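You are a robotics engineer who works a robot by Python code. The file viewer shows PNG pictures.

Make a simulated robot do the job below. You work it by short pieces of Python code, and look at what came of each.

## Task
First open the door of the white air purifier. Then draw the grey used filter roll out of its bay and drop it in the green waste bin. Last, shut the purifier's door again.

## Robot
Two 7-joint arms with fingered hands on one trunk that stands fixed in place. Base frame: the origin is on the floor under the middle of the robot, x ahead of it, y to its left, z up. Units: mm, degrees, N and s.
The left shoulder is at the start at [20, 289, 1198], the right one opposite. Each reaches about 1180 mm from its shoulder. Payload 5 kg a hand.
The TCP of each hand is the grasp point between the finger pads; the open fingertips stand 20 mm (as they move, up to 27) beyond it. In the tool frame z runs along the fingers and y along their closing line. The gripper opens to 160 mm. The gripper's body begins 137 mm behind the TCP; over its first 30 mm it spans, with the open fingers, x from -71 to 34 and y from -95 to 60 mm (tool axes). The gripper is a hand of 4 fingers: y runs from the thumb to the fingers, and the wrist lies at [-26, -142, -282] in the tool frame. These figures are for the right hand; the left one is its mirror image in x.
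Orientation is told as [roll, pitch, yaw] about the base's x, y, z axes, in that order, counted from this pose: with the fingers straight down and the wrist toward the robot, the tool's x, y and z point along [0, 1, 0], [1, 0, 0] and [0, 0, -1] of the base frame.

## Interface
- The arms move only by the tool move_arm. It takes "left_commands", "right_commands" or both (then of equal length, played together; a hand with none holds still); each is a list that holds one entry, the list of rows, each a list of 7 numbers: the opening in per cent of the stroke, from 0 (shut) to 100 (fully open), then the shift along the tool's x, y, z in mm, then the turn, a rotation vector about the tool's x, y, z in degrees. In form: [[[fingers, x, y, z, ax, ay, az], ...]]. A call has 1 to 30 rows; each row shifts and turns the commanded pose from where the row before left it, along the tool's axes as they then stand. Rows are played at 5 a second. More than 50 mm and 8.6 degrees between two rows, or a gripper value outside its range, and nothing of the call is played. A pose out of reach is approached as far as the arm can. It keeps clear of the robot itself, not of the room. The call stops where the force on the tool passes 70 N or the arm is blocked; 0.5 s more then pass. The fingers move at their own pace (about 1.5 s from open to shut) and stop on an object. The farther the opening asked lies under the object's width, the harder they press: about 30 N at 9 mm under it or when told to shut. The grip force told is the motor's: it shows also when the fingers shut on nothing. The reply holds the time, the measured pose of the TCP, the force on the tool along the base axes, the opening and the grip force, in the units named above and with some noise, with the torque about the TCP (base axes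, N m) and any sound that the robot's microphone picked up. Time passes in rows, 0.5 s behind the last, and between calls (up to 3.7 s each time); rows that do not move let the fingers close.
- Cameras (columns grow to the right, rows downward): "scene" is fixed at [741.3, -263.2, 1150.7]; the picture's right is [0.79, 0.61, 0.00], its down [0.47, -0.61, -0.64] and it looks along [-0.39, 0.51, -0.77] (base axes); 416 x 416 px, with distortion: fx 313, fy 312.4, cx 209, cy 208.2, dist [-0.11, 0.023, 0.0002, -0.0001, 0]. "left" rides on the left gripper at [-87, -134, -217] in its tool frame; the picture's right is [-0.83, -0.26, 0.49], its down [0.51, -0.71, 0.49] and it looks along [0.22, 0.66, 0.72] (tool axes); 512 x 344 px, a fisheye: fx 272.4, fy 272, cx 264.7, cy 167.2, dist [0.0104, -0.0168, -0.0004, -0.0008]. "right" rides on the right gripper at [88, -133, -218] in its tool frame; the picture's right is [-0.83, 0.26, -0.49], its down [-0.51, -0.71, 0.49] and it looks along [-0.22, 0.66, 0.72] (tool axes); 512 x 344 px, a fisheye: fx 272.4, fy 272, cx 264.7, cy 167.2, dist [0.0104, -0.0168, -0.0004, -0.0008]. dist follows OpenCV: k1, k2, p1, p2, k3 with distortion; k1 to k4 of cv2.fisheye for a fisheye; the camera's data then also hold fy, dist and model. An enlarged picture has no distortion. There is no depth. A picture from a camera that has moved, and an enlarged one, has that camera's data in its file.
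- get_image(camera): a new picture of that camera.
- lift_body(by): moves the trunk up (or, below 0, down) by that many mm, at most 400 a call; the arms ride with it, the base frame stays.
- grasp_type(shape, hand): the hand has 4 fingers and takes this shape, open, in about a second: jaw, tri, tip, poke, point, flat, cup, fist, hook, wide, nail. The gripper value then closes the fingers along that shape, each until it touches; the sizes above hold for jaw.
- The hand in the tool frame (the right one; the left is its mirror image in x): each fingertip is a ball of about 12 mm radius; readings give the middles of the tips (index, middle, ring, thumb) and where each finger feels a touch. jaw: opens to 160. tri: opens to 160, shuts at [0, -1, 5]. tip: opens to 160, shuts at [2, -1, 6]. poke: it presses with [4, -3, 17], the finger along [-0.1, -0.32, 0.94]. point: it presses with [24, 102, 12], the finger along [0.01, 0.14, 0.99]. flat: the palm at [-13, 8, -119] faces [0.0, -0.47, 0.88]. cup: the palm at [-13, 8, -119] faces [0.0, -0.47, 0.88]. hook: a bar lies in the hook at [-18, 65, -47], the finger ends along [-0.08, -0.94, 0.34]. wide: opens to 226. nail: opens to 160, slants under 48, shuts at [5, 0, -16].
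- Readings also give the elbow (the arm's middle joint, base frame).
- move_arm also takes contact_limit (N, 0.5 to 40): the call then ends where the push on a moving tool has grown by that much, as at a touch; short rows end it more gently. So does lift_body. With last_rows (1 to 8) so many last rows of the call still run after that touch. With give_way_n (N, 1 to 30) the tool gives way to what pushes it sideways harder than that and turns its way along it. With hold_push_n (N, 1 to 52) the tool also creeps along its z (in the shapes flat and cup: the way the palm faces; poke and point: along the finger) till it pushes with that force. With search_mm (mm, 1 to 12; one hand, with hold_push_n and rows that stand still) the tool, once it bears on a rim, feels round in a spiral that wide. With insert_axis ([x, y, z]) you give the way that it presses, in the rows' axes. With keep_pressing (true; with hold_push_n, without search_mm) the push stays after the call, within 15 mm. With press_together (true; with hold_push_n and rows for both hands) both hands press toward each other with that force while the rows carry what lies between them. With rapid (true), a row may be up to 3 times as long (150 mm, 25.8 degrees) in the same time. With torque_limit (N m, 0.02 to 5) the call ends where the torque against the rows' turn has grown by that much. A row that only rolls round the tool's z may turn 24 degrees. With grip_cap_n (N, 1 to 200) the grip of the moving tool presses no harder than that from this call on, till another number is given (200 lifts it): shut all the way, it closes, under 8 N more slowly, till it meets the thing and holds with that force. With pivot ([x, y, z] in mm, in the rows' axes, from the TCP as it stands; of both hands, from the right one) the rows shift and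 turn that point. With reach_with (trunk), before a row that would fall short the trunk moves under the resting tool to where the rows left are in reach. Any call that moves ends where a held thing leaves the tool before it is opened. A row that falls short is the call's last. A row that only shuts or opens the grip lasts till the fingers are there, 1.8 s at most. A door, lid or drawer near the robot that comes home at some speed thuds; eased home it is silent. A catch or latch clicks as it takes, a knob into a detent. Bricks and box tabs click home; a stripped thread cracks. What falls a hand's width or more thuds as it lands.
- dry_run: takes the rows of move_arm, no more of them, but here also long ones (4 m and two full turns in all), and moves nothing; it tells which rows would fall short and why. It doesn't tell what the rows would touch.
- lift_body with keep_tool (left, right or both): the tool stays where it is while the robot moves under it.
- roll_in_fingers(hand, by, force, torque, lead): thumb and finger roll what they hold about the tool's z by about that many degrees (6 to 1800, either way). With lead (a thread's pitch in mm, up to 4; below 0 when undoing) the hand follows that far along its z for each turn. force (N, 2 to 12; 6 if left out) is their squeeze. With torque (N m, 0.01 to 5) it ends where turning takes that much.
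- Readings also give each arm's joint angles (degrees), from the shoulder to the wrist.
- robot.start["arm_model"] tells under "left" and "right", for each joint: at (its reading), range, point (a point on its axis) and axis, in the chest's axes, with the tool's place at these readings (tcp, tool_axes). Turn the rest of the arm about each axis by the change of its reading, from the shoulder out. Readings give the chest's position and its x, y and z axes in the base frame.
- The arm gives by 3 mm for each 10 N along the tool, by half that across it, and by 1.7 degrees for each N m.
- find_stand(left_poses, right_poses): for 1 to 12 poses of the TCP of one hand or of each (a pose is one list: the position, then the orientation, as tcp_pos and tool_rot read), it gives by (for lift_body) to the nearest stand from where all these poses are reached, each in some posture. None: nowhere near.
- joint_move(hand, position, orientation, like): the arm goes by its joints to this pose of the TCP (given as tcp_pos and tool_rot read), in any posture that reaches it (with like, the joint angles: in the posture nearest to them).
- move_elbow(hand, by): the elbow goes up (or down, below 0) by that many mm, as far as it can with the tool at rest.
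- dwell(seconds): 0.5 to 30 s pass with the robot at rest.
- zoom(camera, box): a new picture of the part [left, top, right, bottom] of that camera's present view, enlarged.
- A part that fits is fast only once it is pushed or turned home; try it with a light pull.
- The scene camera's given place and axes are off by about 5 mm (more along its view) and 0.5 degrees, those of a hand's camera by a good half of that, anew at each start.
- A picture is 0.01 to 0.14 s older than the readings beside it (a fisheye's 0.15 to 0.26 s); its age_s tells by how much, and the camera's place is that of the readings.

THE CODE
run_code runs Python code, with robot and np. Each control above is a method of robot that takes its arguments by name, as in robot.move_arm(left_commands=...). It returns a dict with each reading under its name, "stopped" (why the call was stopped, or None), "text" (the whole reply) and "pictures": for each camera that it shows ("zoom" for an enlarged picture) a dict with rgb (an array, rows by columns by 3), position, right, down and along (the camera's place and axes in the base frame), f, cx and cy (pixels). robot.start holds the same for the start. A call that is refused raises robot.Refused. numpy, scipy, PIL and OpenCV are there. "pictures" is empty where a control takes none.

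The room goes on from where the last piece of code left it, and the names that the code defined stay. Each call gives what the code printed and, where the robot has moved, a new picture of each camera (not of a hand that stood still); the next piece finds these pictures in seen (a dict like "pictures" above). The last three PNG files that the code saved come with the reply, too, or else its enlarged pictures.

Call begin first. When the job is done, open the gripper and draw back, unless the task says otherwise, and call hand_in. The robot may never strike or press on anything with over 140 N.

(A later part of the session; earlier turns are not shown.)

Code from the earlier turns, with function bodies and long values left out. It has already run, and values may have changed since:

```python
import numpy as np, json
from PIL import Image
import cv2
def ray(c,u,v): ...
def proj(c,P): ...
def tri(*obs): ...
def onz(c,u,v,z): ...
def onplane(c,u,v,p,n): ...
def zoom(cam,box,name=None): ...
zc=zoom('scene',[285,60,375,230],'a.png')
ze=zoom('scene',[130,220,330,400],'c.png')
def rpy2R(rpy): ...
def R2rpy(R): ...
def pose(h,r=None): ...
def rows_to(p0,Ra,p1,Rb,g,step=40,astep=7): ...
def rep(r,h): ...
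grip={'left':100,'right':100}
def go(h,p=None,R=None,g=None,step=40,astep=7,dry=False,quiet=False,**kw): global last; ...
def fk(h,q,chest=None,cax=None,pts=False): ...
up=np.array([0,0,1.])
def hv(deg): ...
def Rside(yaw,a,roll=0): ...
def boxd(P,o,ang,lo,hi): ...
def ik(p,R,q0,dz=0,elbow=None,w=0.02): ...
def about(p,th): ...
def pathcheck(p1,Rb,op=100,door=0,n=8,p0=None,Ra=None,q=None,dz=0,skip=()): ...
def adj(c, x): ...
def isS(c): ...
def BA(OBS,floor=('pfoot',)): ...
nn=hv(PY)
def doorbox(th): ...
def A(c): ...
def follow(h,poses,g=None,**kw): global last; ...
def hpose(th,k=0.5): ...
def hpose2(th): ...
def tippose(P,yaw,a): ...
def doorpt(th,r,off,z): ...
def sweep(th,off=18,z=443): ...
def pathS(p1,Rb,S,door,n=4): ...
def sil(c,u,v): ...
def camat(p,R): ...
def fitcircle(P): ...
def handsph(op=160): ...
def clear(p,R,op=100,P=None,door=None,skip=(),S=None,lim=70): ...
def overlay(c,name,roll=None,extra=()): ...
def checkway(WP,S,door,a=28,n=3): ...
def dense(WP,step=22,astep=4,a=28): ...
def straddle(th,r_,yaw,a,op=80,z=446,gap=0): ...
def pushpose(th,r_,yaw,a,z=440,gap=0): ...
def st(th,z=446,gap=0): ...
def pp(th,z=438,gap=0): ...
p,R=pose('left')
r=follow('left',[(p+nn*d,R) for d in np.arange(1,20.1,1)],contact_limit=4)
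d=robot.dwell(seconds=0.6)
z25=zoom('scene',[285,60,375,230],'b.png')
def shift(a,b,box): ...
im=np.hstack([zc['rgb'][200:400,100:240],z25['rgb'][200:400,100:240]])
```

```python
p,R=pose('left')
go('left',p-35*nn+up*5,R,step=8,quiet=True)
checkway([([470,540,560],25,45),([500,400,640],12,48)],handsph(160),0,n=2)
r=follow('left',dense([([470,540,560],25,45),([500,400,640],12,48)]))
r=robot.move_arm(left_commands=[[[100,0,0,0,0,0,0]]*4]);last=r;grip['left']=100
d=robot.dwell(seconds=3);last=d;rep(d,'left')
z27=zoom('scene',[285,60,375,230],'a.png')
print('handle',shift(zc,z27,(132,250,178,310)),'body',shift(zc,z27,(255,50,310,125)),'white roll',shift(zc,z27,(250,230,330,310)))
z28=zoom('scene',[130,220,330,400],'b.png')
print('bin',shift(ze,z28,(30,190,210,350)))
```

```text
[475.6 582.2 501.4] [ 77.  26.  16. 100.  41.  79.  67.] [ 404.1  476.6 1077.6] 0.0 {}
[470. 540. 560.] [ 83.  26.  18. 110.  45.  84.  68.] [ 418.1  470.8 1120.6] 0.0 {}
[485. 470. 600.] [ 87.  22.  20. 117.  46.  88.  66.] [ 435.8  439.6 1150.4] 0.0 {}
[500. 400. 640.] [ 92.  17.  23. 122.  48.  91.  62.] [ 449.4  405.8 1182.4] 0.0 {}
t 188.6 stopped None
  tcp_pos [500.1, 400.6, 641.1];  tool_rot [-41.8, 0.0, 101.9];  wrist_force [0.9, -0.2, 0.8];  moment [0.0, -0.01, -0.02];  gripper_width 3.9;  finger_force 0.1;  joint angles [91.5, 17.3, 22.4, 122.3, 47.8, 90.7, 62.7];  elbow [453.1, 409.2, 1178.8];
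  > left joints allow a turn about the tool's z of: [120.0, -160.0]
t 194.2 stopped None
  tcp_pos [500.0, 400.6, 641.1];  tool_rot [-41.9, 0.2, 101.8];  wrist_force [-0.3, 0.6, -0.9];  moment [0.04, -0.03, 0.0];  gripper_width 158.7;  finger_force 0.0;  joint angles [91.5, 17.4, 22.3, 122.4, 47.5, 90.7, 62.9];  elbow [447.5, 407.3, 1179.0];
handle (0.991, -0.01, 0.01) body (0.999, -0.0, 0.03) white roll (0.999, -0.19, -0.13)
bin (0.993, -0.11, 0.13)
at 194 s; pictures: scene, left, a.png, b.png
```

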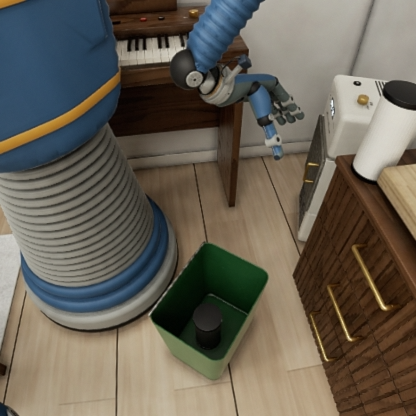

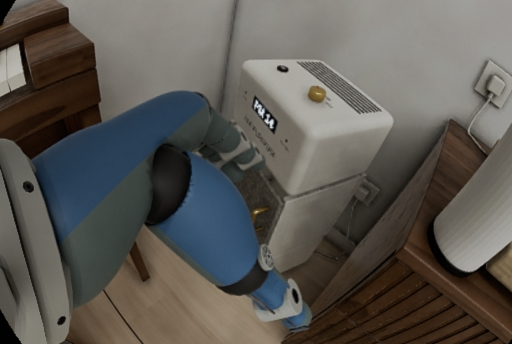

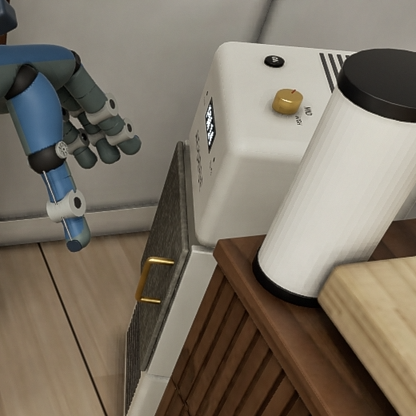

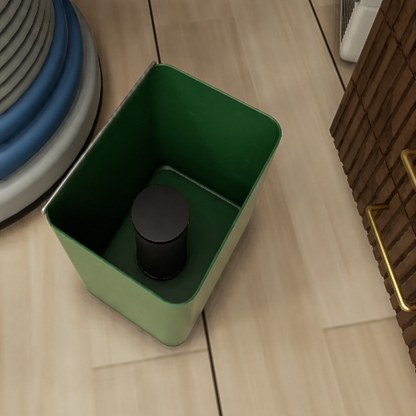

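Request:
hand_in()

```text
Handed in.
```

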